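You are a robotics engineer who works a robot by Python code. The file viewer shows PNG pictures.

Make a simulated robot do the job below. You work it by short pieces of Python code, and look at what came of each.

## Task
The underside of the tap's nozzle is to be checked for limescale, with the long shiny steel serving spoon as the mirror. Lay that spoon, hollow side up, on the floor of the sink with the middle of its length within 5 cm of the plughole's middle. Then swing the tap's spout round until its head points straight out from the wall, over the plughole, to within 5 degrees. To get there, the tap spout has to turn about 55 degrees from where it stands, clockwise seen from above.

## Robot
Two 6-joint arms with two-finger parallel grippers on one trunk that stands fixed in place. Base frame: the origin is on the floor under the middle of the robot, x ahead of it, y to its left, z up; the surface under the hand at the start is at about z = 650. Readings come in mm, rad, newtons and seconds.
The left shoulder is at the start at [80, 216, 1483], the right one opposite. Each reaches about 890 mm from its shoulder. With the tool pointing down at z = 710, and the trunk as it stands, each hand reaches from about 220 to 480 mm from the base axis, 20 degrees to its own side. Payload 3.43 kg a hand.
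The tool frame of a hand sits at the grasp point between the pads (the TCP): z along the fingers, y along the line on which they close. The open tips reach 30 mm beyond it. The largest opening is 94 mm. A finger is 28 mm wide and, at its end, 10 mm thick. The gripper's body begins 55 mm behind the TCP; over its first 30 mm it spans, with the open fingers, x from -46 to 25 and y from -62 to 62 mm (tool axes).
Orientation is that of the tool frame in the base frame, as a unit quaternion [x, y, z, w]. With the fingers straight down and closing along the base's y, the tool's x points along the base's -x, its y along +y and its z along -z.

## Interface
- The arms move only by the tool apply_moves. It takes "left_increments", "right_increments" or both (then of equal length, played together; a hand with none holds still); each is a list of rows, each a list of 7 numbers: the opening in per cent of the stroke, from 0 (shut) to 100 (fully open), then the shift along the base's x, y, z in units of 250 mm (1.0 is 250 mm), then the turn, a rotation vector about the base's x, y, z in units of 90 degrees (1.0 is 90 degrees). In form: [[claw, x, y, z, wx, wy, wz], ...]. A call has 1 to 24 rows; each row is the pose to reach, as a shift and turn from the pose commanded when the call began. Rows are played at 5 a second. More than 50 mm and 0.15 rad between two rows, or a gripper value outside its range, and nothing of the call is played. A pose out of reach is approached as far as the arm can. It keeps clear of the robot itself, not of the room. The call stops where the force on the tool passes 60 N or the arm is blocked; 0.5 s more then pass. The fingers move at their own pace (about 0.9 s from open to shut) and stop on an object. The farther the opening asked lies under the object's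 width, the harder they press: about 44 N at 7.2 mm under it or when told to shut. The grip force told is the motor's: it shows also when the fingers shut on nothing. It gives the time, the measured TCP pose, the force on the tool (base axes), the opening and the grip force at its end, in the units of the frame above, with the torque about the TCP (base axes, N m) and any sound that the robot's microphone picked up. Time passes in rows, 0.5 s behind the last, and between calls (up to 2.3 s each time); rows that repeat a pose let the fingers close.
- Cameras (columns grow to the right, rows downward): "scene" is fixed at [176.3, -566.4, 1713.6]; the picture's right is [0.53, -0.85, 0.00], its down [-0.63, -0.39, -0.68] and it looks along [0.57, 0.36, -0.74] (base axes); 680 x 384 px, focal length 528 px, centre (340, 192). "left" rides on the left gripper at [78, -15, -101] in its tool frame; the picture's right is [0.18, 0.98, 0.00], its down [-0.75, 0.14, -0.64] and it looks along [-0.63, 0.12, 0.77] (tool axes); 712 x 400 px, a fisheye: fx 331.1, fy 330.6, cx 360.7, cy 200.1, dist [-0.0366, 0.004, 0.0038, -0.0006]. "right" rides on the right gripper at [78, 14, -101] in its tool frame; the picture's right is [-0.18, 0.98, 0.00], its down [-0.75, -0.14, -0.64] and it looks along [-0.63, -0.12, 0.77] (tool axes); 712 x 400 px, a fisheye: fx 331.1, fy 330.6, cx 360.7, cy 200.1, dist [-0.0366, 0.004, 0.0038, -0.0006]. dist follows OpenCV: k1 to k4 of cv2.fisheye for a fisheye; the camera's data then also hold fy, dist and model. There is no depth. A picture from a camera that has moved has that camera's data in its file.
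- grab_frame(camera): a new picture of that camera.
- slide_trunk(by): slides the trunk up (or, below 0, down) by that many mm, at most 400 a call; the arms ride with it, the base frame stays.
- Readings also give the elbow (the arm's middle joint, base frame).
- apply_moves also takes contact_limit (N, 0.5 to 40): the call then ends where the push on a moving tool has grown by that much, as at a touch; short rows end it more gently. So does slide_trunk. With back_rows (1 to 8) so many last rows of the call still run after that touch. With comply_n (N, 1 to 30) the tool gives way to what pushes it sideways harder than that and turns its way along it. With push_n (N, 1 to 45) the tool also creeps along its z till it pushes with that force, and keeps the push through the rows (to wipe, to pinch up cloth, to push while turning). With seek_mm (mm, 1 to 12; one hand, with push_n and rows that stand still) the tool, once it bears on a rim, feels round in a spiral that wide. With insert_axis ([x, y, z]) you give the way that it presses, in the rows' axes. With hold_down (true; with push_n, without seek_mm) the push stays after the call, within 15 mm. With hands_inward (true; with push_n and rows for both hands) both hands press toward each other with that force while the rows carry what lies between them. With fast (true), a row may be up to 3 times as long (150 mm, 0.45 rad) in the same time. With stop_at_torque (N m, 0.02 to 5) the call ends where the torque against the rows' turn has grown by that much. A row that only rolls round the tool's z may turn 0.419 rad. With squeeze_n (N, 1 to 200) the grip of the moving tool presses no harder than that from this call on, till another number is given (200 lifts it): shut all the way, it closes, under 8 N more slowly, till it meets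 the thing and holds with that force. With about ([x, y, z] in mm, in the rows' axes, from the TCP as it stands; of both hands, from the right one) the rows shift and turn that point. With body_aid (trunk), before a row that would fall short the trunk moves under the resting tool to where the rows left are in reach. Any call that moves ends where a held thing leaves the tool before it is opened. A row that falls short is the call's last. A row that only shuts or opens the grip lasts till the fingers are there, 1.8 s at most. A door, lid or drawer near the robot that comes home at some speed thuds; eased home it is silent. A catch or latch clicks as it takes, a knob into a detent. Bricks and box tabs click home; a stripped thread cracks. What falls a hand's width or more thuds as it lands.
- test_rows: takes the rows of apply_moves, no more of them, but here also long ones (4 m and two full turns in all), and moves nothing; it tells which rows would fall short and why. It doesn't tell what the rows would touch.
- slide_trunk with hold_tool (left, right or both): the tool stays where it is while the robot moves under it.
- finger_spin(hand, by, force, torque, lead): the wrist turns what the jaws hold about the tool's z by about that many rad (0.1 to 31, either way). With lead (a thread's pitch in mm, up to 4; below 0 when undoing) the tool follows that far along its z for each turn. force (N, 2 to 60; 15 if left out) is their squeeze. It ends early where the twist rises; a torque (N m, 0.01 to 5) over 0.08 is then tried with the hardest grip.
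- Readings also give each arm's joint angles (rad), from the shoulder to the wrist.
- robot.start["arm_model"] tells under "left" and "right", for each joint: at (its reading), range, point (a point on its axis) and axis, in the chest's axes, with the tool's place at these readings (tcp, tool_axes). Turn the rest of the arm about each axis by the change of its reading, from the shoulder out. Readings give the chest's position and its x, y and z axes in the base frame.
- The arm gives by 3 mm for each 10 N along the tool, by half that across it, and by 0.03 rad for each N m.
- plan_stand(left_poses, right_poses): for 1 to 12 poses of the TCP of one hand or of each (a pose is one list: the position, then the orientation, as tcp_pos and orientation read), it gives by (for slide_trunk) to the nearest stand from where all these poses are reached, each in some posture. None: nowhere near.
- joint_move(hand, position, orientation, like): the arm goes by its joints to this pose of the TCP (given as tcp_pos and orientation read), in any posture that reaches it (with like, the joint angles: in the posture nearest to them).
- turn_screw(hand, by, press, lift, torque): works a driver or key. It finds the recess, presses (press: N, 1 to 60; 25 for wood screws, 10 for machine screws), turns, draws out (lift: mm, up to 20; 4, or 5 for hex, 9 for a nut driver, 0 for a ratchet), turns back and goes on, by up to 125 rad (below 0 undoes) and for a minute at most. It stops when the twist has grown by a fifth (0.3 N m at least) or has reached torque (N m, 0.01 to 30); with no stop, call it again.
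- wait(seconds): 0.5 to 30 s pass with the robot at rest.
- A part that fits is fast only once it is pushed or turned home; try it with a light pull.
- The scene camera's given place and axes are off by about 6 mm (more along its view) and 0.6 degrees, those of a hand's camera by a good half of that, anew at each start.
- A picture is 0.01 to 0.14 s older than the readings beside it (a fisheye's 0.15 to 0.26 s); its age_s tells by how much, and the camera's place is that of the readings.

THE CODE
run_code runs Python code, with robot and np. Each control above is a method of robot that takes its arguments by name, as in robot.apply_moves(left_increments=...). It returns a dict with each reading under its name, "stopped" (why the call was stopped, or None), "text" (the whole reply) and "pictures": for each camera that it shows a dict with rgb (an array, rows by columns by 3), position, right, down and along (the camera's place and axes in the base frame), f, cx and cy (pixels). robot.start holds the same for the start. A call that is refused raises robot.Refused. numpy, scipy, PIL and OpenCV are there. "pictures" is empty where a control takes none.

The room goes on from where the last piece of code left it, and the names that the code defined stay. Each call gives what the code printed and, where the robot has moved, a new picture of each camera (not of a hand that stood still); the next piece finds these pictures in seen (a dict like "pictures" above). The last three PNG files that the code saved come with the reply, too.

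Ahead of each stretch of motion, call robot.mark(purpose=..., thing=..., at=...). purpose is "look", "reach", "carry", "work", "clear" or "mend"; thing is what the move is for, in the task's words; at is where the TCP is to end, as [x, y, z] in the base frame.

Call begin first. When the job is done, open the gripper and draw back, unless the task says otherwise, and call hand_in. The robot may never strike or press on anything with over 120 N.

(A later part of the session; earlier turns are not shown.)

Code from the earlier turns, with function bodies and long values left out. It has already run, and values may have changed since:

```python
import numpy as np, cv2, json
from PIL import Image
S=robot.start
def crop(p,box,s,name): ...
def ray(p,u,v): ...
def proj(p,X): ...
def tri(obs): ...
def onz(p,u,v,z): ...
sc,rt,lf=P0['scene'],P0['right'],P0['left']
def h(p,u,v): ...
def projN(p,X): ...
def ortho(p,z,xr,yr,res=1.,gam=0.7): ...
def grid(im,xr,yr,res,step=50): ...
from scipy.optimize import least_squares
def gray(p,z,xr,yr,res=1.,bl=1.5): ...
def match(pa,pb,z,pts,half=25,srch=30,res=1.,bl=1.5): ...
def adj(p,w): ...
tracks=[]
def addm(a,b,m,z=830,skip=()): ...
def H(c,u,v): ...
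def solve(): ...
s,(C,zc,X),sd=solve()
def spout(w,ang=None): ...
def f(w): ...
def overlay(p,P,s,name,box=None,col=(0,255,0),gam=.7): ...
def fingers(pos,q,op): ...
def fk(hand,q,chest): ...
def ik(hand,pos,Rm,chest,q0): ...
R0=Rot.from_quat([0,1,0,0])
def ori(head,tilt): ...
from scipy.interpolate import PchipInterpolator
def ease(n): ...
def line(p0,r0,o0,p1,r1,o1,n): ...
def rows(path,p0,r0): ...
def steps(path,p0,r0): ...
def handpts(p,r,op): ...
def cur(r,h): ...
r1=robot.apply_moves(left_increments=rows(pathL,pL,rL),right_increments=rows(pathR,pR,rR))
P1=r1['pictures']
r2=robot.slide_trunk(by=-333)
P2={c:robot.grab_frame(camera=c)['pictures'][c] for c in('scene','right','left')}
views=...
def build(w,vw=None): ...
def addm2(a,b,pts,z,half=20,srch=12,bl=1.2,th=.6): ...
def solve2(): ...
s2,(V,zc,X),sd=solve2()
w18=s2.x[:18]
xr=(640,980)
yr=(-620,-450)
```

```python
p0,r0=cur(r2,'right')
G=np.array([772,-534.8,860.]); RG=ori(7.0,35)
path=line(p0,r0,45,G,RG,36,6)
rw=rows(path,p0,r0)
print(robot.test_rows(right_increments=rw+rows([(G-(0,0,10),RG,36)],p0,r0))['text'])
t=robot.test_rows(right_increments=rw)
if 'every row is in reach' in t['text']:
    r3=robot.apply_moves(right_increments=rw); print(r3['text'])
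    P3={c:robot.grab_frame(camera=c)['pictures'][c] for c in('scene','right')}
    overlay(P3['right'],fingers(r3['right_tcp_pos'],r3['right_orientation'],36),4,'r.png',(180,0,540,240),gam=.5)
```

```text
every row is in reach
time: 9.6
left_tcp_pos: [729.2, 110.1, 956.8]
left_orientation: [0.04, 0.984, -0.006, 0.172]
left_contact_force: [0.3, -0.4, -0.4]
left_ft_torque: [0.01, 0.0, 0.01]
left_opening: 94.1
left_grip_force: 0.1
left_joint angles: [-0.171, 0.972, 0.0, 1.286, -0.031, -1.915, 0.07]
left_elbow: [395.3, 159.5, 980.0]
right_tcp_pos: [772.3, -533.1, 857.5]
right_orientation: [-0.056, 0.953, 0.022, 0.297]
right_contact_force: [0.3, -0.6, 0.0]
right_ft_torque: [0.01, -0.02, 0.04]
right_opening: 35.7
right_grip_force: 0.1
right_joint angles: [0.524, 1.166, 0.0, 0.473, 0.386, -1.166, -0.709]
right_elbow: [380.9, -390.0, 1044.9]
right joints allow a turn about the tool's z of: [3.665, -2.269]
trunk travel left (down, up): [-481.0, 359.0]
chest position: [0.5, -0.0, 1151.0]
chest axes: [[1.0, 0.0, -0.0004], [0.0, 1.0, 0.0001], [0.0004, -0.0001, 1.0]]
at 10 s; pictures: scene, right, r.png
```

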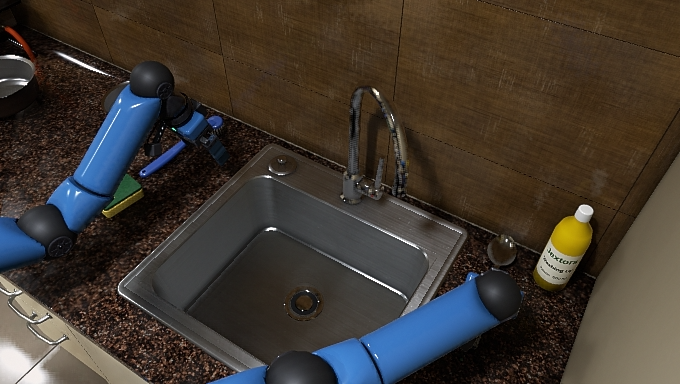

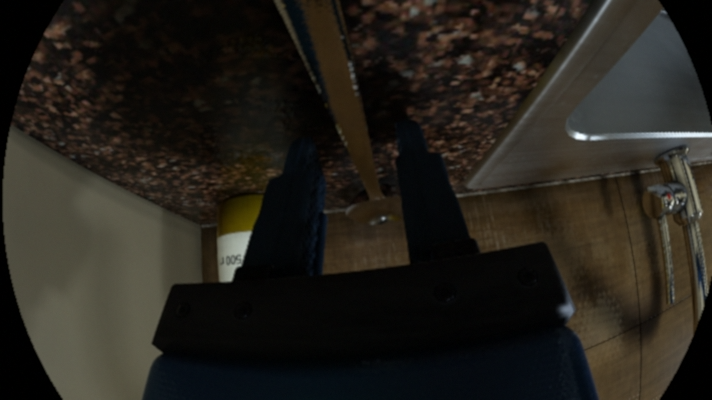

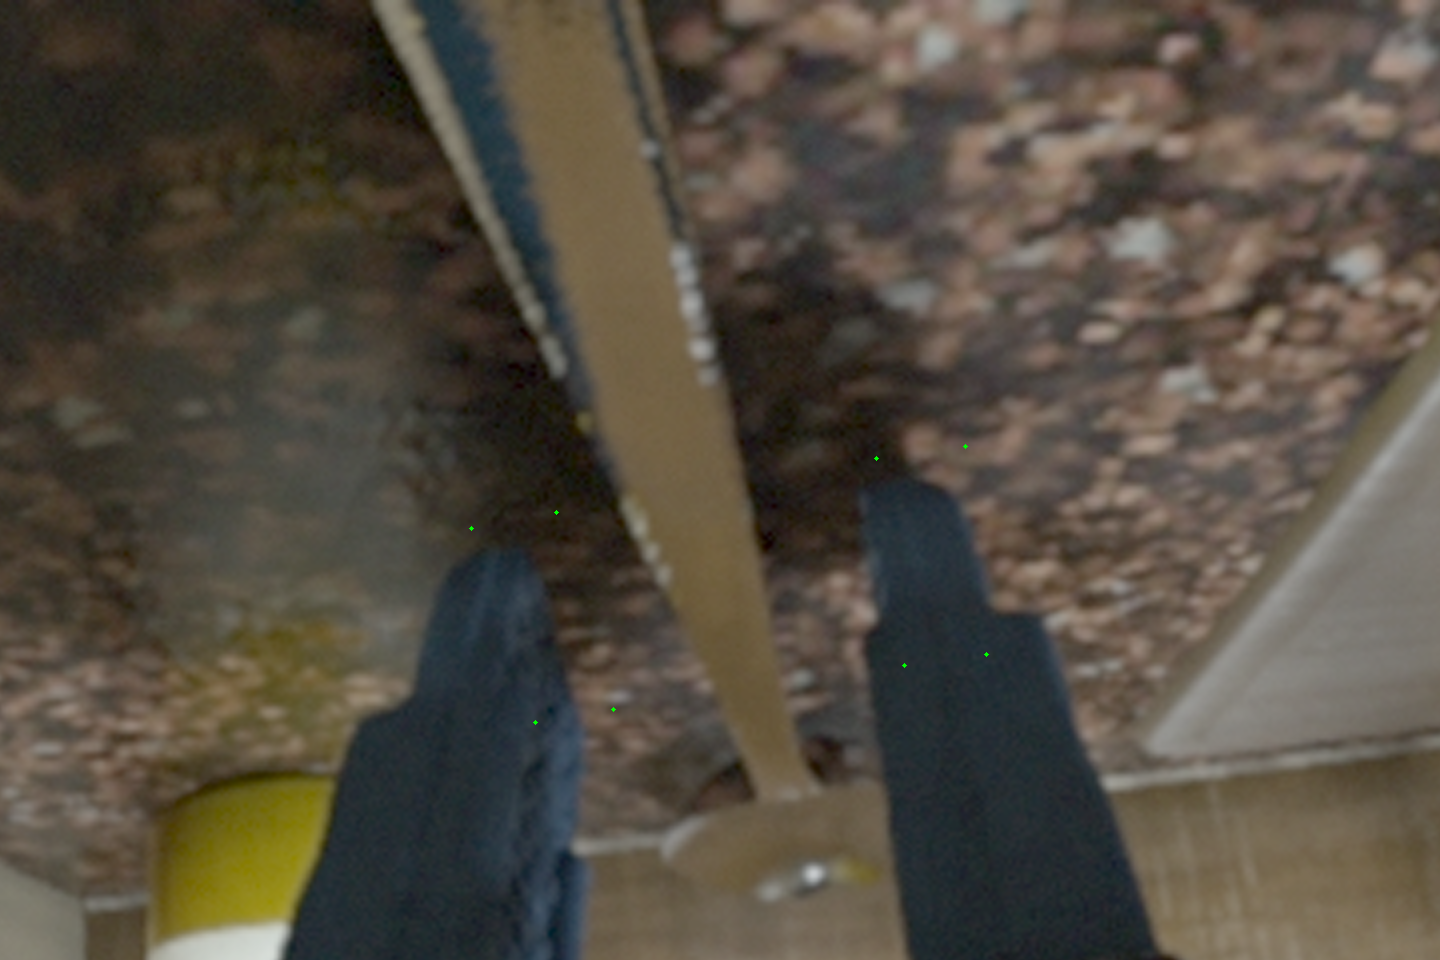

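```python
o=36/94*100
r4=robot.apply_moves(right_increments=[[o,0,0,-d/250,0,0,0] for d in(2.5,4.5,6.5,8,9.5,11,12.5)],contact_limit=3); print(r4['text'])
```

```text
time: 11.2
left_tcp_pos: [728.9, 110.2, 956.9]
left_orientation: [0.04, 0.984, -0.006, 0.172]
left_contact_force: [-1.4, 0.5, 0.3]
left_ft_torque: [-0.01, 0.0, -0.02]
left_opening: 94.1
left_grip_force: 0.1
left_joint angles: [-0.171, 0.972, 0.0, 1.286, -0.031, -1.915, 0.07]
left_elbow: [395.3, 159.5, 980.0]
right_tcp_pos: [772.9, -534.4, 852.6]
right_orientation: [-0.055, 0.953, 0.02, 0.297]
right_contact_force: [-0.5, -1.2, 1.1]
right_ft_torque: [-0.06, -0.01, 0.04]
right_opening: 36.0
right_grip_force: 0.4
right_joint angles: [0.524, 1.168, 0.0, 0.45, 0.387, -1.145, -0.716]
right_elbow: [380.2, -390.8, 1040.8]
right joints allow a turn about the tool's z of: [3.665, -2.269]
trunk travel left (down, up): [-483.0, 357.0]
chest position: [0.1, 0.1, 1150.9]
chest axes: [[1.0, 0.0, 0.0], [0.0, 1.0, 0.0], [0.0, 0.0, 1.0]]
stopped in row 6 (right hand): the force on the tool changed by as much as was asked; the commanded pose now lies on the row's line, as far along as the tool got
at 11 s; pictures: scene, right
```

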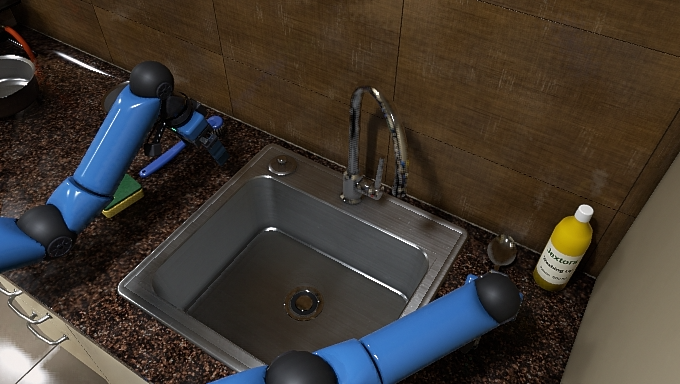

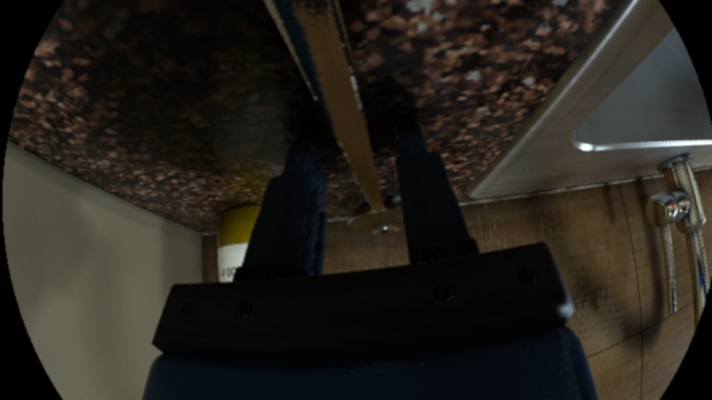

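```python
r5=robot.apply_moves(right_increments=[[0,0,0,1/250,0,0,0]]*4); print(r5['text'])
P5={c:robot.grab_frame(camera=c)['pictures'][c] for c in('scene','right')}
overlay(P5['right'],[[0,0,0]],4,'r.png',(180,0,540,280),gam=.5)
```

```text
time: 12.1
left_tcp_pos: [729.2, 110.0, 956.8]
left_orientation: [0.04, 0.984, -0.006, 0.172]
left_contact_force: [0.1, 0.1, -0.1]
left_mean force: [0.02, -0.11, -0.05]
left_ft_torque: [0.02, -0.01, 0.0]
left_opening: 94.1
left_grip_force: 0.0
left_joint angles: [-0.171, 0.972, 0.0, 1.286, -0.031, -1.915, 0.07]
left_elbow: [395.3, 159.5, 980.0]
right_tcp_pos: [773.4, -534.9, 854.2]
right_orientation: [-0.056, 0.953, 0.021, 0.297]
right_contact_force: [-0.3, 0.3, 0.1]
right_mean force: [0.17, -0.04, -0.08]
right_ft_torque: [-0.02, -0.02, 0.0]
right_opening: 11.8
right_grip_force: 44.1
right_joint angles: [0.524, 1.161, 0.0, 0.468, 0.386, -1.154, -0.71]
right_elbow: [381.2, -386.2, 1040.6]
right joints allow a turn about the tool's z of: [3.665, -2.269]
trunk travel left (down, up): [-483.0, 357.0]
chest position: [0.4, -0.0, 1151.0]
chest axes: [[1.0, 0.0, -0.0004], [0.0, 1.0, 0.0001], [0.0004, -0.0001, 1.0]]
at 12 s; pictures: scene, right, r.png
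```

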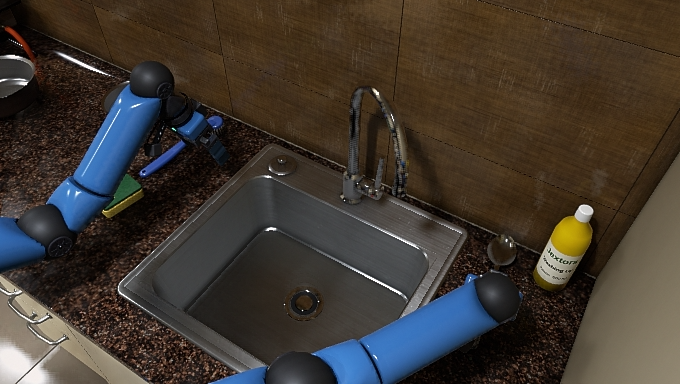

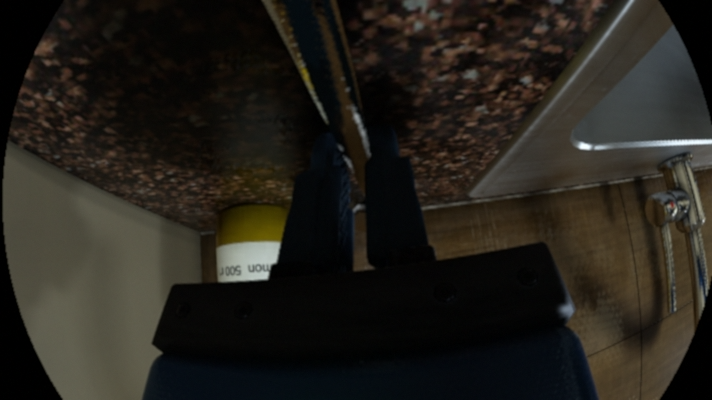

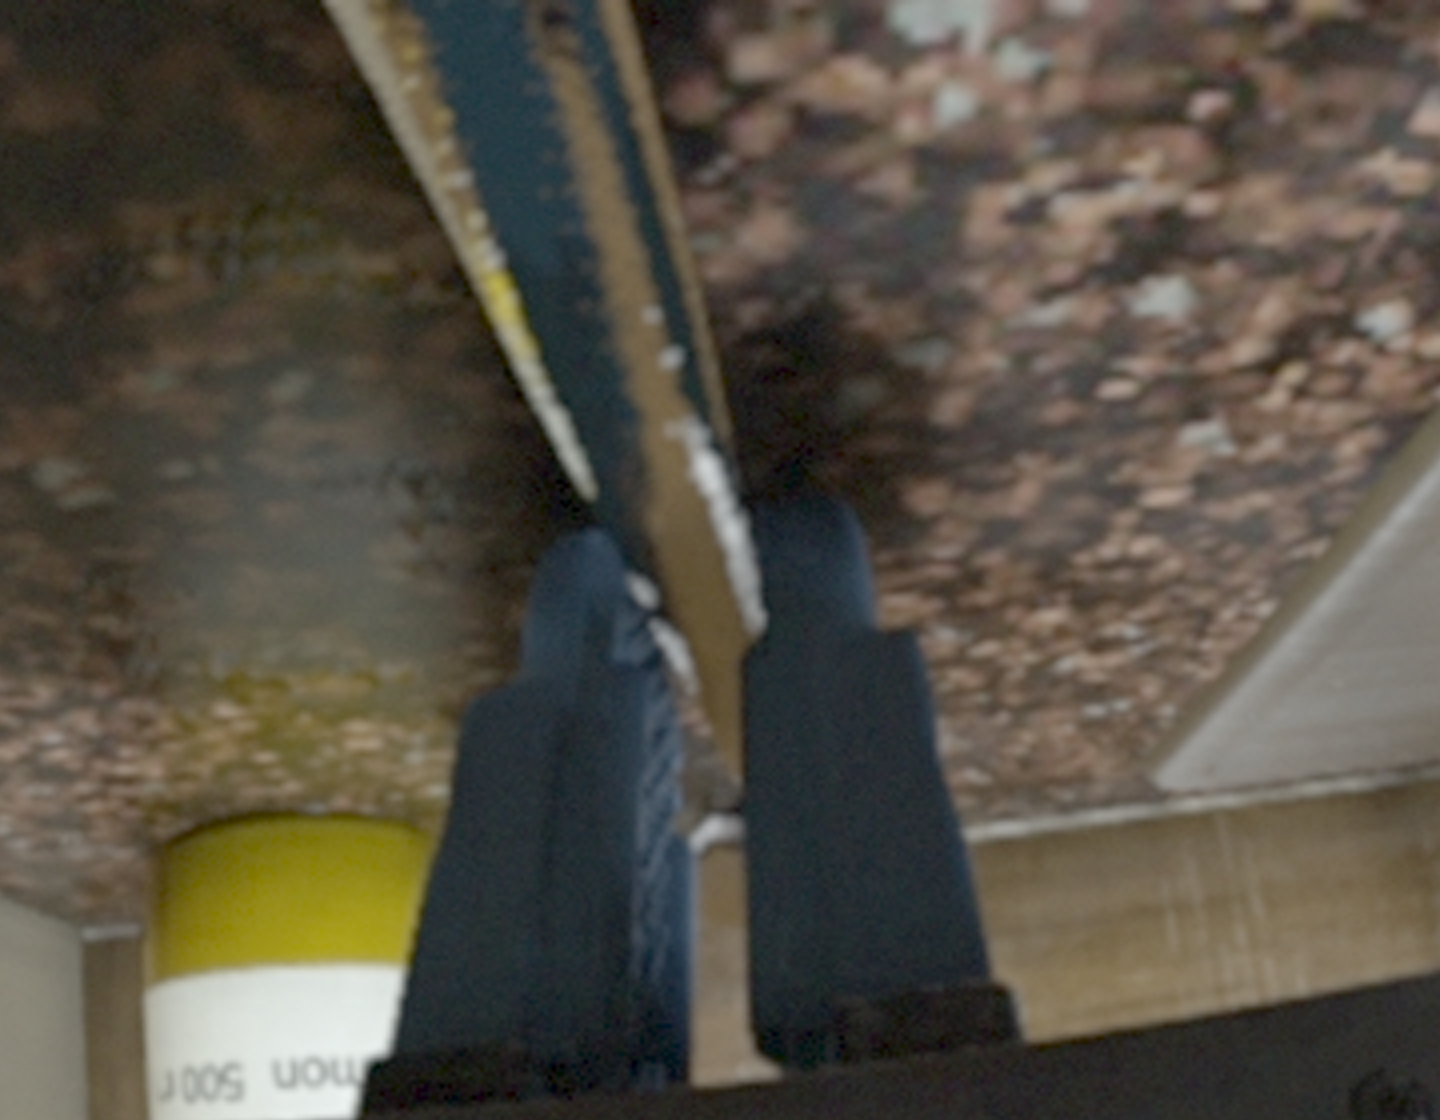

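```python
pG,rG=cur(r5,'right'); pG=np.array([773,-534.7,853.5]); rG=ori(7,35)
d7=np.array([np.cos(np.radians(7.3)),np.sin(np.radians(7.3)),0]); n7=np.array([-d7[1],d7[0],0])
sp=[np.array([680,-546.6,820.])+d7*a+n7*b+(0,0,c) for a,b,c in[(0,9,0),(0,-9,0),(50,0,5),(130,0,14),(180,0,18),(222,0,0),(222,28,15),(222,-28,15),(264,0,18)]]
spT=rG.inv().apply(np.array(sp)-pG)
def dsink(P):
    # distance to counter/sink surface
    x,y,z=P.T
    qx=np.abs(x-642)-(186-45); qy=np.abs(y+174)-(228-45)
    sd=np.hypot(np.maximum(qx,0),np.maximum(qy,0))+np.minimum(np.maximum(qx,qy),0)-45  # <0 inside bowl
    top=827
    ins=np.where(z<top,np.minimum(-sd-10,z-650),np.hypot(sd,z-top))
    out=np.where(x<330,np.hypot(330-x,np.maximum(z-820,0)),z-np.where(sd<50,top,820))
    return np.where(sd<0,ins,out)
TAP=np.vstack([spout([876,-174,np.radians(235),96,1075,1022])[::5],[[877,y,878] for y in range(-250,-170,8)],[[882,-240,z] for z in range(878,980,8)]])
def dtap(P,T=None):
    T=TAP if T is None else T
    return np.min(np.linalg.norm(P[:,None]-T[None],axis=2),axis=1)-15
def check(path,q,ch,held=True,T=None):
    for p,r,o in path:
        q,e=ik('right',np.array(p),r.as_matrix(),ch,q); J=fk('right',q,ch)[2]
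        up=np.linspace(J[1],J[3],10); fo=np.linspace(J[3],J[5],12)
        hp=handpts(p,r,max(o,12)); spn=np.array(p)+r.apply(spT)
        print(np.round(p),'e%.0f'%e,'el%.2f w%.2f'%(q[3],q[5]),'| surf: upper %.0f fore %.0f hand %.0f'%(dsink(up).min()-58,dsink(fo).min()-50,dsink(hp).min()),('spoon %.0f'%dsink(spn).min() if held else ''),'| tap: fore %.0f hand %.0f'%(dtap(fo,T).min()-50,dtap(hp,T).min()),('spoon %.0f'%dtap(spn,T).min() if held else ''))
    return q
def spline(wp,n,ts=None):
    wp=np.array(wp,float)
    if ts is None:
        d=np.linalg.norm(np.diff(wp[:,:3],axis=0),axis=1)+2.0*np.abs(np.diff(wp[:,3]))+2.0*np.abs(np.diff(wp[:,4])); ts=np.r_[0,np.cumsum(d)]/d.sum()
    f=PchipInterpolator(ts,wp)
    return [(v[:3],ori(v[3],v[4]),v[5]) for v in f(np.clip(ease(n),0,1))]
wp=[list(pG)+[7,35,0],[768,-535,893,8,35,0],[735,-475,908,32,35,0],[692,-365,895,66,35,0],[668,-262,835,86,35,0],[670,-218,760,90,35,0],[674,-211,702,90,35,0]]
carry=spline(wp,24)
print(steps(carry,pG,rG))
ch=np.array([0,0,1150.])
q=check(carry,r5['right_joint angles'],ch)
print(robot.test_rows(right_increments=rows(carry,pG,rG))['text'])
```

```text
(np.float64(27.513933685915884), 0.12720204634407953)
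[ 772. -535.  869.] e0 el0.54 w-1.21 | surf: upper 158 fore 159 hand 16 spoon 16 | tap: fore 180 hand 135 spoon 228
[ 770. -535.  886.] e0 el0.61 w-1.27 | surf: upper 156 fore 163 hand 34 spoon 33 | tap: fore 182 hand 133 spoon 225
[ 767. -534.  895.] e0 el0.65 w-1.31 | surf: upper 153 fore 161 hand 42 spoon 42 | tap: fore 184 hand 131 spoon 222
[ 761. -528.  900.] e0 el0.71 w-1.36 | surf: upper 146 fore 154 hand 47 spoon 46 | tap: fore 186 hand 126 spoon 209
[ 753. -514.  904.] e0 el0.77 w-1.44 | surf: upper 138 fore 146 hand 52 spoon 51 | tap: fore 186 hand 116 spoon 183
[ 744. -495.  907.] e0 el0.84 w-1.53 | surf: upper 129 fore 137 hand 54 spoon 53 | tap: fore 184 hand 105 spoon 153
[ 735. -476.  908.] e0 el0.88 w-1.60 | surf: upper 122 fore 130 hand 55 spoon 47 | tap: fore 179 hand 99 spoon 121
[ 727. -458.  908.] e0 el0.92 w-1.67 | surf: upper 116 fore 124 hand 48 spoon 47 | tap: fore 173 hand 98 spoon 89
[ 719. -438.  906.] e0 el0.95 w-1.73 | surf: upper 110 fore 118 hand 47 spoon 49 | tap: fore 166 hand 99 spoon 64
[ 710. -418.  904.] e0 el0.98 w-1.79 | surf: upper 104 fore 112 hand 44 spoon 50 | tap: fore 155 hand 94 spoon 56
[ 702. -397.  901.] e0 el1.01 w-1.85 | surf: upper 98 fore 106 hand 41 spoon 45 | tap: fore 143 hand 84 spoon 70
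[ 695. -375.  897.] e0 el1.03 w-1.90 | surf: upper 92 fore 100 hand 45 spoon 41 | tap: fore 128 hand 72 spoon 88
[ 688. -352.  892.] e0 el1.06 w-1.94 | surf: upper 86 fore 94 hand 58 spoon 31 | tap: fore 113 hand 55 spoon 102
[ 681. -329.  882.] e0 el1.08 w-1.97 | surf: upper 77 fore 85 hand 68 spoon 22 | tap: fore 96 hand 43 spoon 120
[ 675. -306.  869.] e0 el1.10 w-1.98 | surf: upper 68 fore 76 hand 55 spoon 9 | tap: fore 80 hand 34 spoon 135
[ 670. -284.  854.] e0 el1.10 w-1.99 | surf: upper 61 fore 69 hand 39 spoon 14 | tap: fore 65 hand 44 spoon 149
[ 668. -265.  838.] e0 el1.09 w-1.97 | surf: upper 54 fore 62 hand 24 spoon 33 | tap: fore 55 hand 63 spoon 160
[ 668. -248.  819.] e0 el1.06 w-1.94 | surf: upper 50 fore 58 hand 23 spoon 50 | tap: fore 50 hand 58 spoon 170
[ 669. -233.  796.] e0 el1.02 w-1.89 | surf: upper 46 fore 54 hand 21 spoon 65 | tap: fore 53 hand 55 spoon 183
[ 670. -222.  773.] e0 el0.96 w-1.83 | surf: upper 44 fore 48 hand 17 spoon 76 | tap: fore 64 hand 60 spoon 195
[ 670. -216.  752.] e0 el0.90 w-1.78 | surf: upper 43 fore 44 hand 22 spoon 69 | tap: fore 77 hand 71 spoon 205
[ 672. -213.  733.] e0 el0.83 w-1.72 | surf: upper 44 fore 39 hand 25 spoon 49 | tap: fore 91 hand 85 spoon 215
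[ 673. -211.  716.] e0 el0.75 w-1.66 | surf: upper 48 fore 36 hand 27 spoon 32 | tap: fore 105 hand 98 spoon 223
[ 674. -211.  702.] e0 el0.67 w-1.61 | surf: upper 54 fore 35 hand 19 spoon 18 | tap: fore 116 hand 110 spoon 231
every row is in reach
at 12 s; pictures: scene
```

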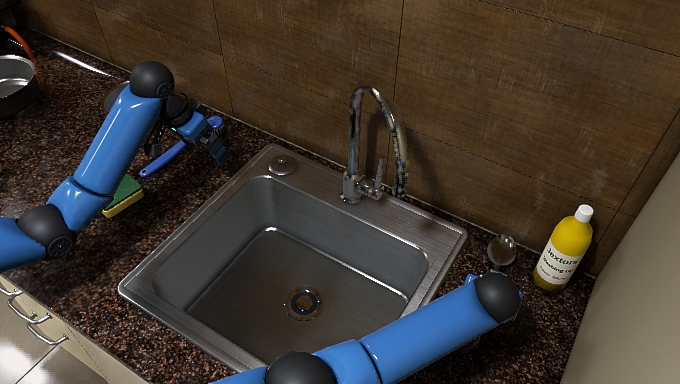

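```python
wp=[list(pG)+[7,35,0],[768,-535,893,8,35,0],[735,-470,910,30,35,0],[688,-350,903,60,35,0],[672,-238,852,79,35,0],[674,-204,775,85,35,0],[676,-206,704,86,35,0]]
carry=spline(wp,24)
print(steps(carry,pG,rG))
q=check(carry,r5['right_joint angles'],ch)
print(robot.test_rows(right_increments=rows(carry,pG,rG))['text'])
```

```text
(np.float64(29.79146905530703), 0.11904794032038159)
[ 772. -535.  869.] e0 el0.54 w-1.21 | surf: upper 158 fore 159 hand 17 spoon 16 | tap: fore 180 hand 135 spoon 228
[ 770. -535.  887.] e0 el0.61 w-1.27 | surf: upper 156 fore 163 hand 34 spoon 33 | tap: fore 182 hand 133 spoon 225
[ 766. -534.  896.] e0 el0.65 w-1.31 | surf: upper 153 fore 161 hand 43 spoon 42 | tap: fore 184 hand 131 spoon 222
[ 761. -526.  901.] e0 el0.72 w-1.37 | surf: upper 145 fore 153 hand 49 spoon 48 | tap: fore 185 hand 125 spoon 207
[ 753. -510.  906.] e0 el0.80 w-1.45 | surf: upper 134 fore 142 hand 53 spoon 52 | tap: fore 183 hand 113 spoon 180
[ 743. -489.  909.] e0 el0.88 w-1.54 | surf: upper 123 fore 131 hand 56 spoon 55 | tap: fore 179 hand 100 spoon 149
[ 734. -468.  910.] e0 el0.94 w-1.62 | surf: upper 113 fore 121 hand 50 spoon 49 | tap: fore 173 hand 92 spoon 117
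[ 725. -448.  910.] e0 el1.00 w-1.68 | surf: upper 104 fore 112 hand 50 spoon 49 | tap: fore 166 hand 91 spoon 85
[ 715. -427.  909.] e0 el1.06 w-1.75 | surf: upper 95 fore 103 hand 49 spoon 52 | tap: fore 157 hand 91 spoon 59
[ 705. -404.  908.] e0 el1.11 w-1.81 | surf: upper 86 fore 94 hand 48 spoon 52 | tap: fore 147 hand 85 spoon 51
[ 696. -380.  906.] e0 el1.16 w-1.87 | surf: upper 78 fore 86 hand 49 spoon 45 | tap: fore 135 hand 74 spoon 66
[ 689. -356.  904.] e0 el1.19 w-1.91 | surf: upper 72 fore 80 hand 60 spoon 43 | tap: fore 121 hand 61 spoon 83
[ 684. -331.  900.] e0 el1.22 w-1.94 | surf: upper 66 fore 74 hand 79 spoon 39 | tap: fore 105 hand 41 spoon 97
[ 679. -303.  891.] e0 el1.24 w-1.96 | surf: upper 58 fore 66 hand 76 spoon 32 | tap: fore 88 hand 31 spoon 110
[ 675. -276.  879.] e0 el1.25 w-1.97 | surf: upper 51 fore 59 hand 64 spoon 38 | tap: fore 73 hand 29 spoon 122
[ 673. -253.  865.] e0 el1.24 w-1.96 | surf: upper 46 fore 54 hand 54 spoon 56 | tap: fore 61 hand 47 spoon 137
[ 672. -235.  849.] e0 el1.21 w-1.94 | surf: upper 42 fore 50 hand 50 spoon 63 | tap: fore 52 hand 62 spoon 150
[ 672. -220.  828.] e0 el1.17 w-1.91 | surf: upper 38 fore 46 hand 53 spoon 78 | tap: fore 49 hand 58 spoon 162
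[ 673. -209.  802.] e0 el1.10 w-1.86 | surf: upper 35 fore 43 hand 44 spoon 83 | tap: fore 54 hand 56 spoon 176
[ 674. -204.  777.] e0 el1.03 w-1.80 | surf: upper 34 fore 41 hand 34 spoon 78 | tap: fore 65 hand 64 spoon 187
[ 675. -204.  755.] e0 el0.97 w-1.75 | surf: upper 34 fore 37 hand 34 spoon 72 | tap: fore 79 hand 74 spoon 197
[ 675. -204.  735.] e0 el0.89 w-1.70 | surf: upper 36 fore 33 hand 34 spoon 52 | tap: fore 93 hand 87 spoon 206
[ 676. -205.  718.] e0 el0.82 w-1.65 | surf: upper 38 fore 29 hand 33 spoon 34 | tap: fore 106 hand 100 spoon 215
[ 676. -206.  704.] e0 el0.75 w-1.61 | surf: upper 42 fore 27 hand 21 spoon 20 | tap: fore 117 hand 111 spoon 223
every row is in reach
at 12 s; pictures: scene
```

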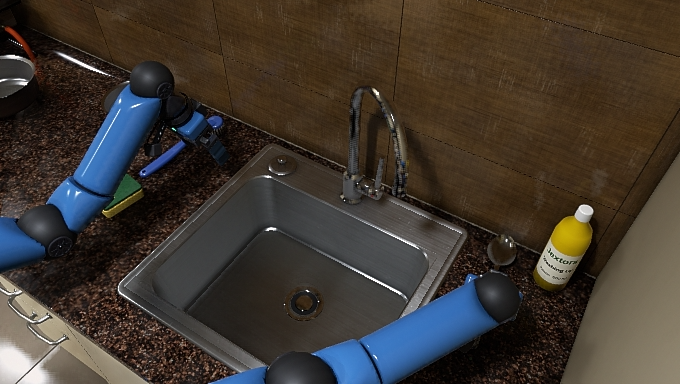

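```python
robot.mark(purpose="carry",thing="long shiny steel serving spoon",at=[676,-206,684])
r6=robot.apply_moves(right_increments=rows(carry,pG,rG)); print(r6['text'])
P6={c:robot.grab_frame(camera=c)['pictures'][c] for c in('scene','right')}
p6,R6=cur(r6,'right')
overlay(adj(P6['scene'],w18[:6]),list(p6+R6.apply(spT))+[[674,-173,647]],4,'s.png',(160,170,470,384),gam=.6)
overlay(P6['right'],[[0,0,0]],2,'r.png',gam=.6)
```

```text
time: 17.4
left_tcp_pos: [729.3, 110.1, 956.6]
left_orientation: [0.041, 0.984, -0.006, 0.171]
left_contact_force: [-0.4, 0.3, 0.5]
left_ft_torque: [-0.03, -0.01, 0.04]
left_opening: 94.1
left_grip_force: 0.0
left_joint angles: [-0.171, 0.972, 0.0, 1.286, -0.031, -1.915, 0.07]
left_elbow: [395.3, 159.5, 980.0]
right_tcp_pos: [676.7, -207.1, 704.3]
right_orientation: [-0.648, 0.7, 0.204, 0.218]
right_contact_force: [-0.3, 0.5, -0.4]
right_ft_torque: [-0.1, -0.02, 0.01]
right_opening: 11.8
right_grip_force: 44.4
right_joint angles: [0.18, 0.777, 0.0, 0.766, 0.604, -1.607, -1.67]
right_elbow: [353.7, -268.5, 919.1]
right joints allow a turn about the tool's z of: [4.538, -1.222]
trunk travel left (down, up): [-483.0, 357.0]
chest position: [0.6, -0.0, 1151.0]
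chest axes: [[1.0, 0.0, -0.0005], [0.0, 1.0, 0.0], [0.0005, 0.0, 1.0]]
at 17 s; pictures: scene, right, s.png, r.png
```

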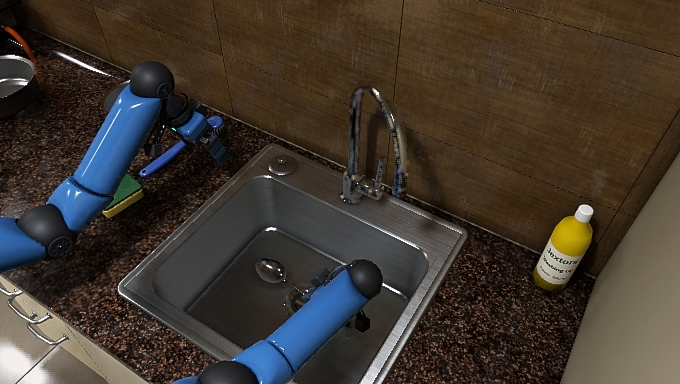

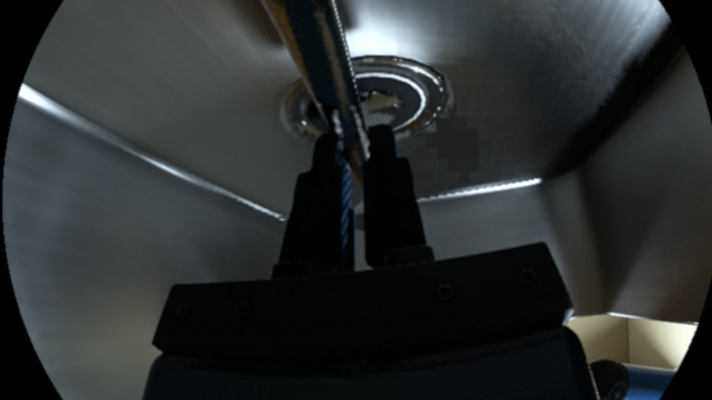

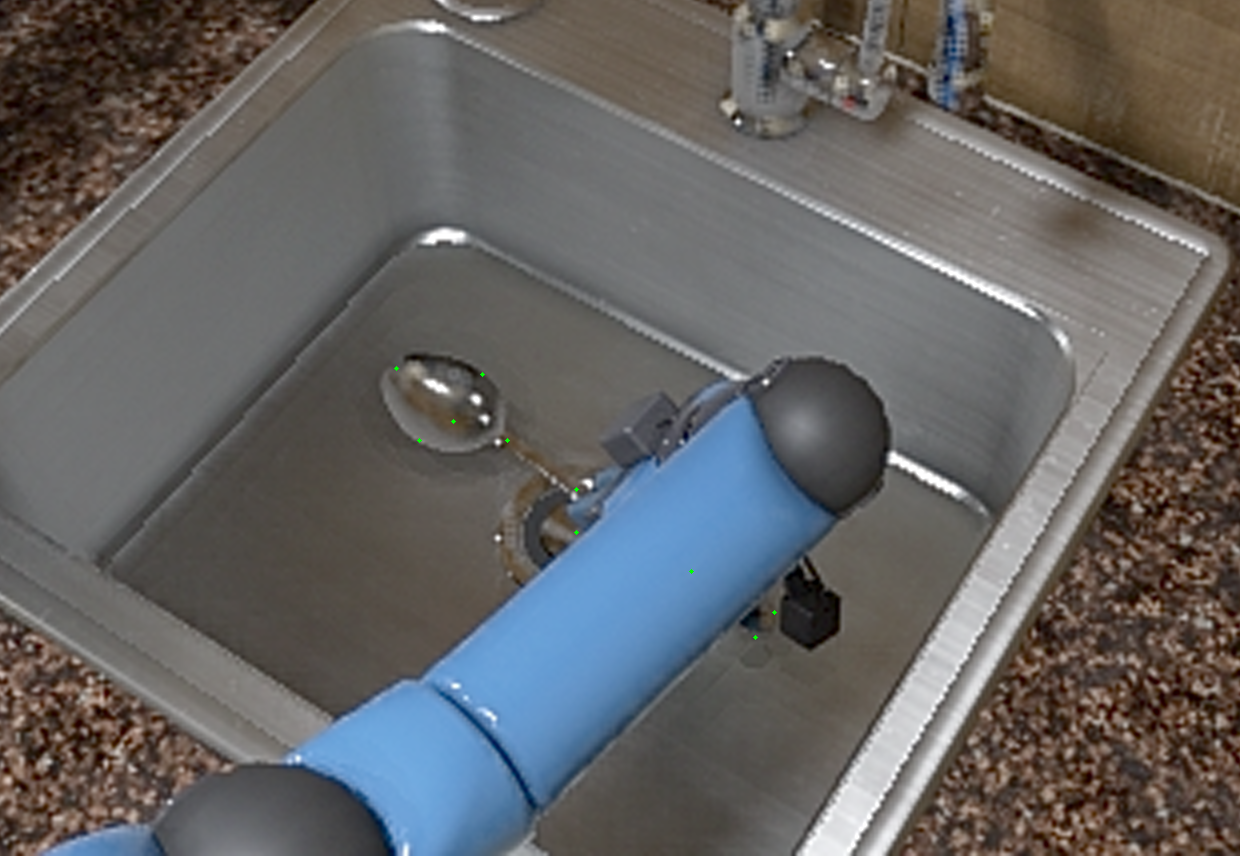

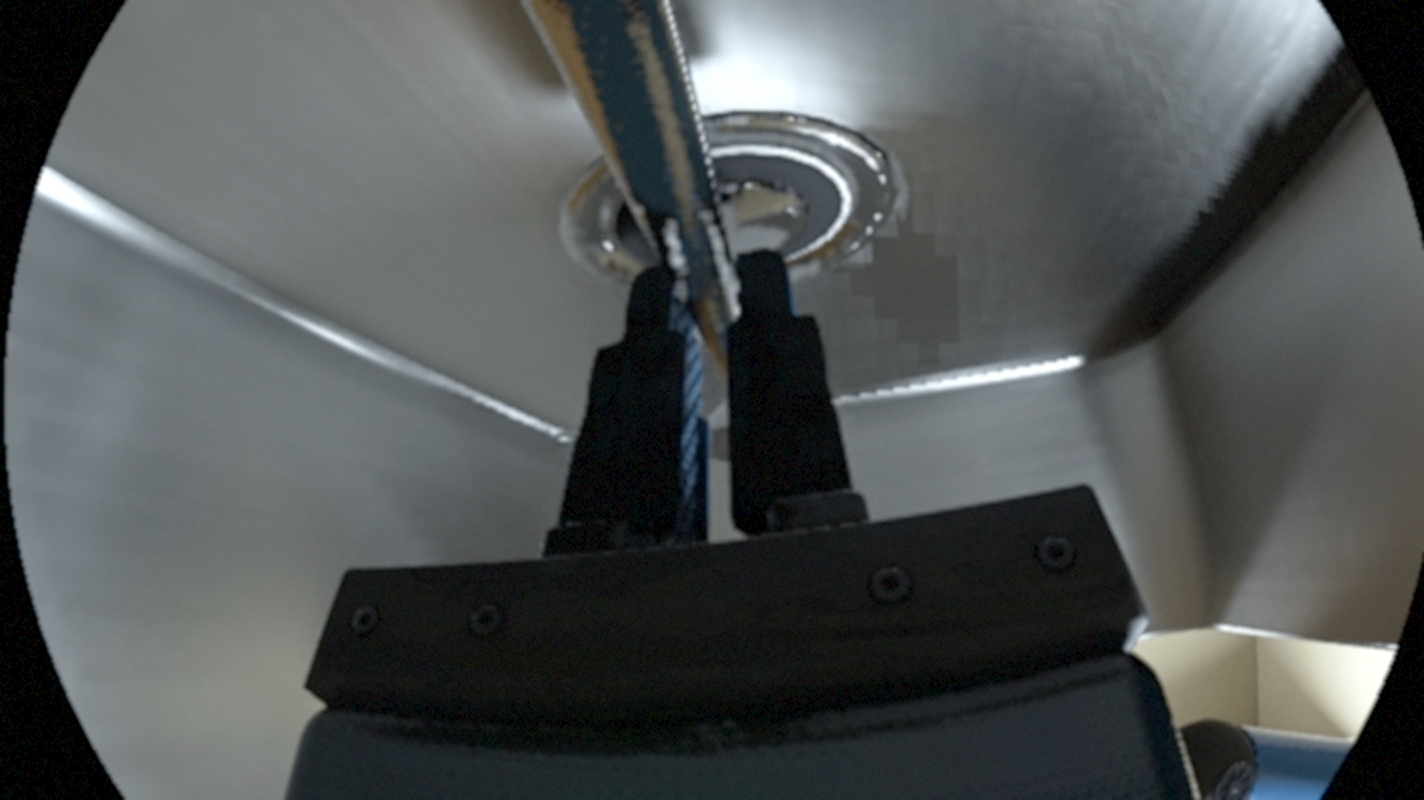

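```python
r7=robot.apply_moves(right_increments=[[0,0,0,-d/250,0,0,0] for d in(4,8,11.5,14.5,17,19,21,23,25,27,29,31)],contact_limit=3); print(r7['text'])
P7={c:robot.grab_frame(camera=c)['pictures'][c] for c in('scene','right')}
overlay(P7['scene'],[[0,0,0]],4,'s.png',(160,170,470,384),gam=.6)
overlay(P7['right'],[[0,0,0]],2,'r.png',gam=.6)
```

```text
time: 19.7
left_tcp_pos: [729.0, 110.3, 956.7]
left_orientation: [0.041, 0.984, -0.006, 0.173]
left_contact_force: [-0.6, -0.2, -0.2]
left_ft_torque: [0.03, 0.0, 0.02]
left_opening: 94.1
left_grip_force: 0.1
left_joint angles: [-0.171, 0.972, 0.0, 1.286, -0.031, -1.915, 0.07]
left_elbow: [395.3, 159.5, 980.0]
right_tcp_pos: [677.0, -205.8, 684.0]
right_orientation: [-0.648, 0.7, 0.204, 0.218]
right_contact_force: [0.1, 0.0, 1.5]
right_ft_torque: [-0.05, 0.02, -0.01]
right_opening: 11.8
right_grip_force: 43.9
right_joint angles: [0.18, 0.801, 0.0, 0.651, 0.606, -1.534, -1.721]
right_elbow: [360.5, -267.6, 925.9]
right joints allow a turn about the tool's z of: [4.712, -1.222]
trunk travel left (down, up): [-483.0, 357.0]
chest position: [0.2, 0.1, 1150.9]
chest axes: [[1.0, 0.0, -0.0001], [0.0, 1.0, 0.0], [0.0001, 0.0, 1.0]]
stopped in row 9 (right hand): the force on the tool changed by as much as was asked; the commanded pose now lies on the row's line, as far along as the tool got
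at 20 s; pictures: scene, right, s.png, r.png
```

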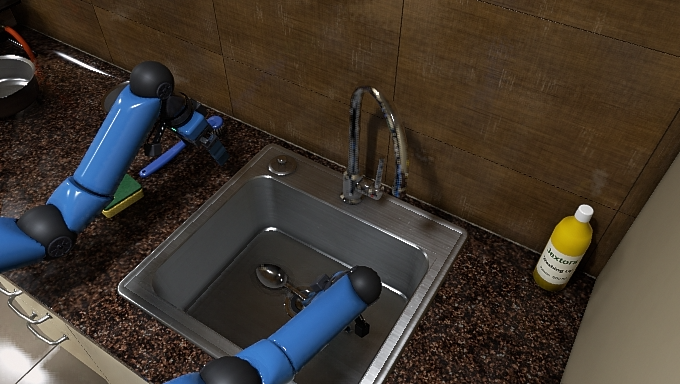

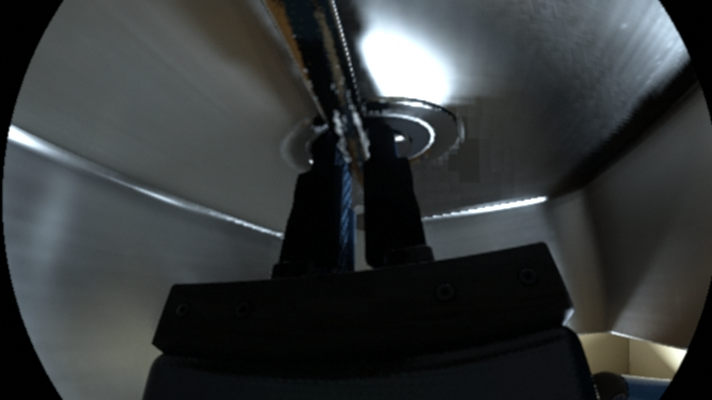

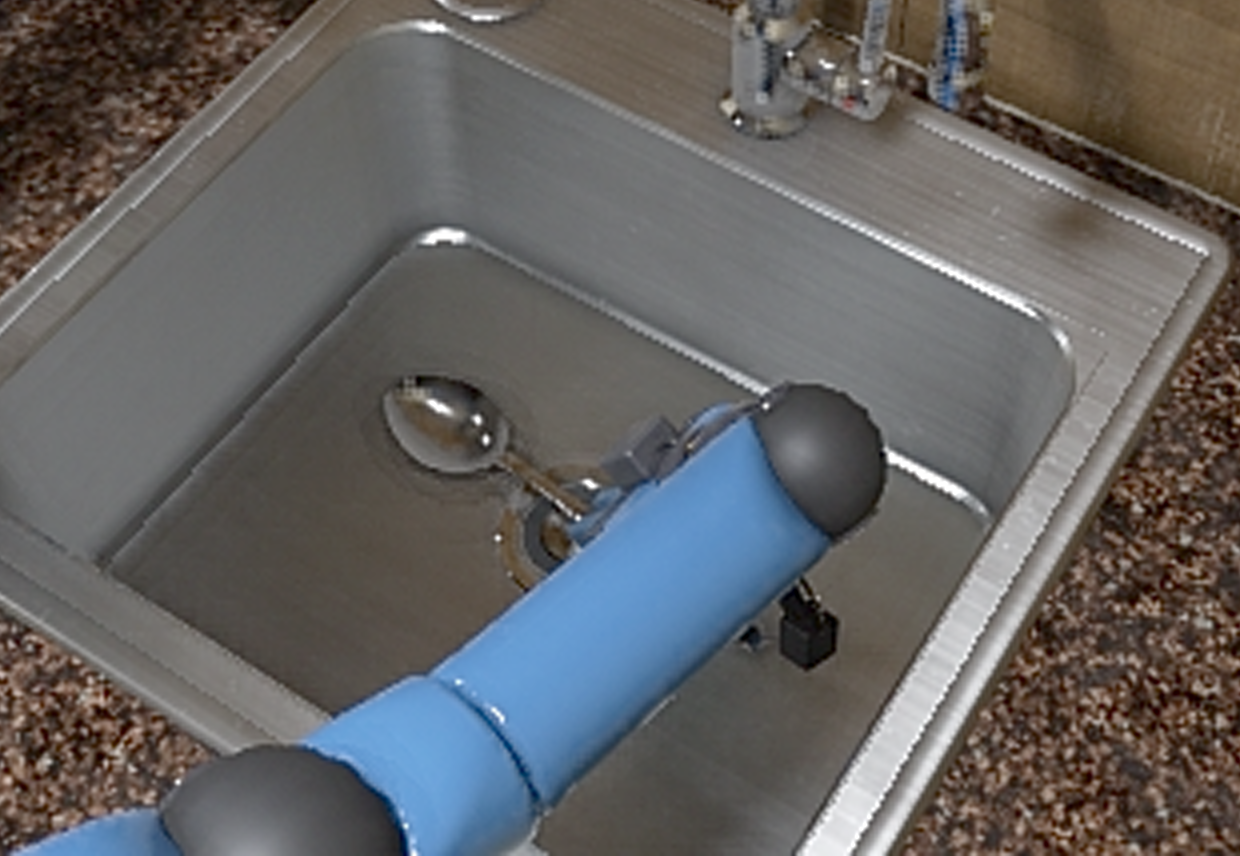

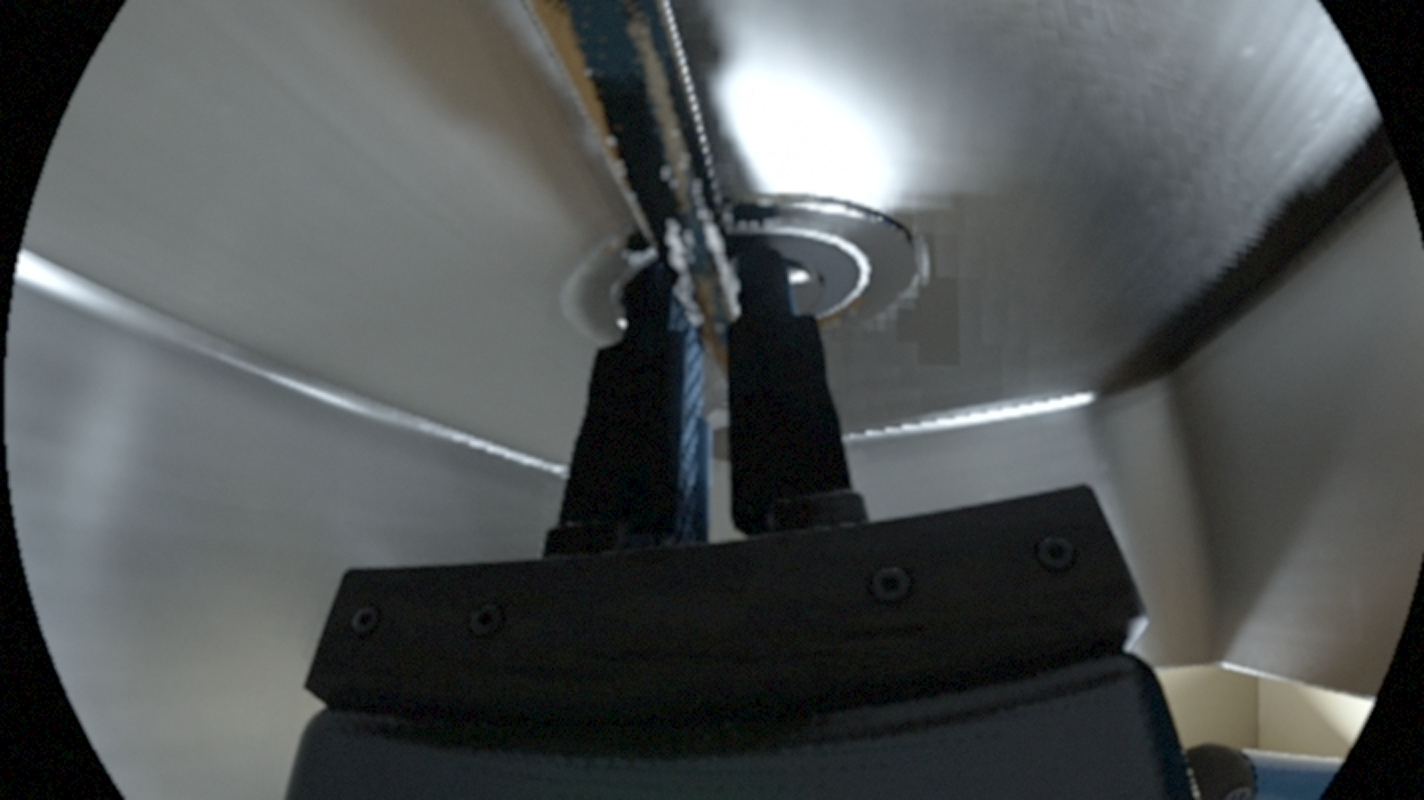

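```python
p7,R7=cur(r7,'right')
# clearance of the straight rise from the tap
print([round(float(dtap(handpts(p7+(0,0,d),R7,36)).min())) for d in range(0,200,20)])
robot.mark(purpose="clear",thing="long shiny steel serving spoon",at=[677,-206,865])
o=36/94*100
r8=robot.apply_moves(right_increments=[[o,0,0,d/250,0,0,0] for d in(0.5,0.7,1,1.5)]); print(r8['text'])
if r8['right_opening']>28 and not r8['stopped']:
    r9=robot.slide_trunk(by=180); print(r9['text'])
    P9={c:robot.grab_frame(camera=c)['pictures'][c] for c in('scene','right','left')}
```

```text
[128, 110, 94, 79, 66, 56, 46, 41, 39, 38]
time: 21.1
left_tcp_pos: [729.1, 110.1, 956.8]
left_orientation: [0.041, 0.984, -0.006, 0.173]
left_contact_force: [0.1, -0.4, 0.7]
left_ft_torque: [-0.01, -0.04, -0.02]
left_opening: 94.1
left_grip_force: 0.1
left_joint angles: [-0.171, 0.972, 0.0, 1.286, -0.031, -1.915, 0.07]
left_elbow: [395.3, 159.5, 980.0]
right_tcp_pos: [674.5, -204.9, 683.6]
right_orientation: [-0.651, 0.698, 0.205, 0.217]
right_contact_force: [-0.4, 0.8, -0.2]
right_ft_torque: [-0.03, 0.04, 0.0]
right_opening: 35.6
right_grip_force: 0.0
right_joint angles: [0.178, 0.799, 0.0, 0.658, 0.604, -1.543, -1.724]
right_elbow: [361.5, -264.9, 926.7]
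right joints allow a turn about the tool's z of: [4.712, -1.222]
trunk travel left (down, up): [-483.0, 357.0]
chest position: [0.3, -0.0, 1151.0]
chest axes: [[1.0, 0.0, -0.0003], [0.0, 1.0, 0.0], [0.0003, 0.0, 1.0]]
time: 23.9
left_tcp_pos: [730.5, 111.1, 1135.0]
left_orientation: [0.041, 0.984, -0.006, 0.171]
left_contact_force: [0.5, -0.4, -0.7]
left_ft_torque: [-0.01, 0.03, 0.02]
left_opening: 94.1
left_grip_force: 0.1
left_joint angles: [-0.171, 0.974, 0.0, 1.286, -0.031, -1.916, 0.07]
left_elbow: [396.8, 158.2, 1157.2]
right_tcp_pos: [676.6, -204.9, 863.9]
right_orientation: [-0.651, 0.698, 0.205, 0.217]
right_contact_force: [0.0, -0.8, -0.1]
right_ft_torque: [0.0, 0.01, 0.01]
right_opening: 35.6
right_grip_force: 0.2
right_joint angles: [0.178, 0.803, 0.0, 0.656, 0.604, -1.543, -1.724]
right_elbow: [362.8, -267.0, 1105.7]
trunk travel left (down, up): [-663.0, 177.0]
chest position: [1.2, -0.5, 1329.5]
chest axes: [[1.0, 0.0, -0.0008], [0.0, 1.0, 0.0], [0.0008, 0.0, 1.0]]
at 24 s; pictures: scene, right, left
```

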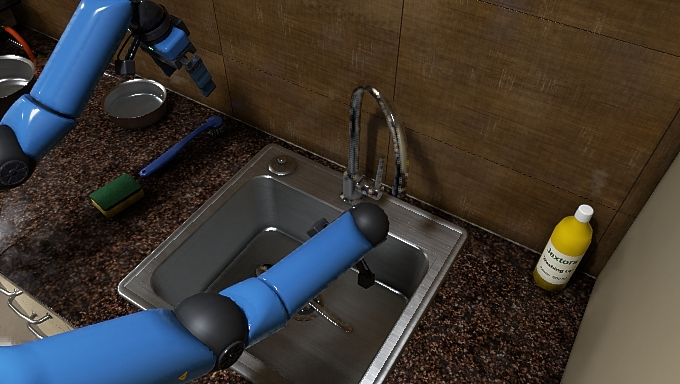

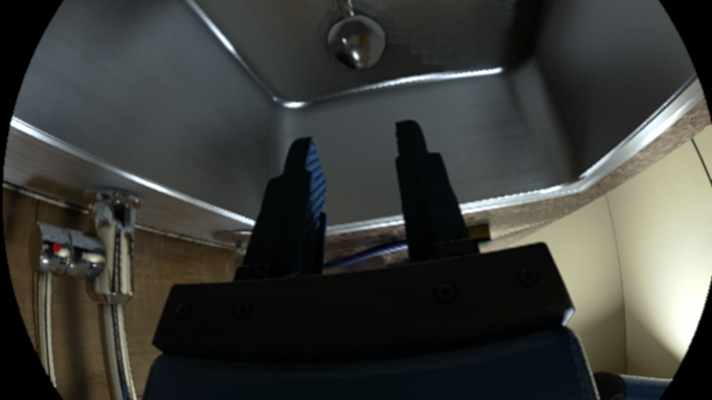

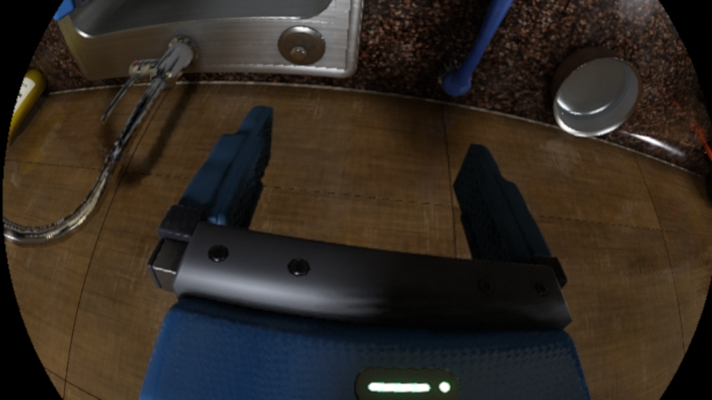

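```python
w18[7]=0.0
def cam(p,r,h):
    j='srl'.index(h[0]); R=cur(r,h)[1]; ww=w18[6*j:6*j+6]
    return adj(p,np.r_[R.apply(ww[:3]),R.apply(ww[3:])])
V['r9']=cam(P9['right'],r9,'right'); V['l9']=cam(P9['left'],r9,'left'); V['r3']=cam(P3['right'],r3,'right')
W=np.array([877,-174,np.radians(235),96,1075,1025.])
M=spout(W)[::10]
overlay(V['r9'],M,4,'a.png',(0,170,200,400),gam=.6)
overlay(V['r2'],M,4,'b.png',(560,100,712,400),gam=.6)
overlay(V['l9'],M,4,'c.png',(0,20,230,260),gam=.6)
```

```text
at 24 s; pictures: a.png, b.png, c.png
```

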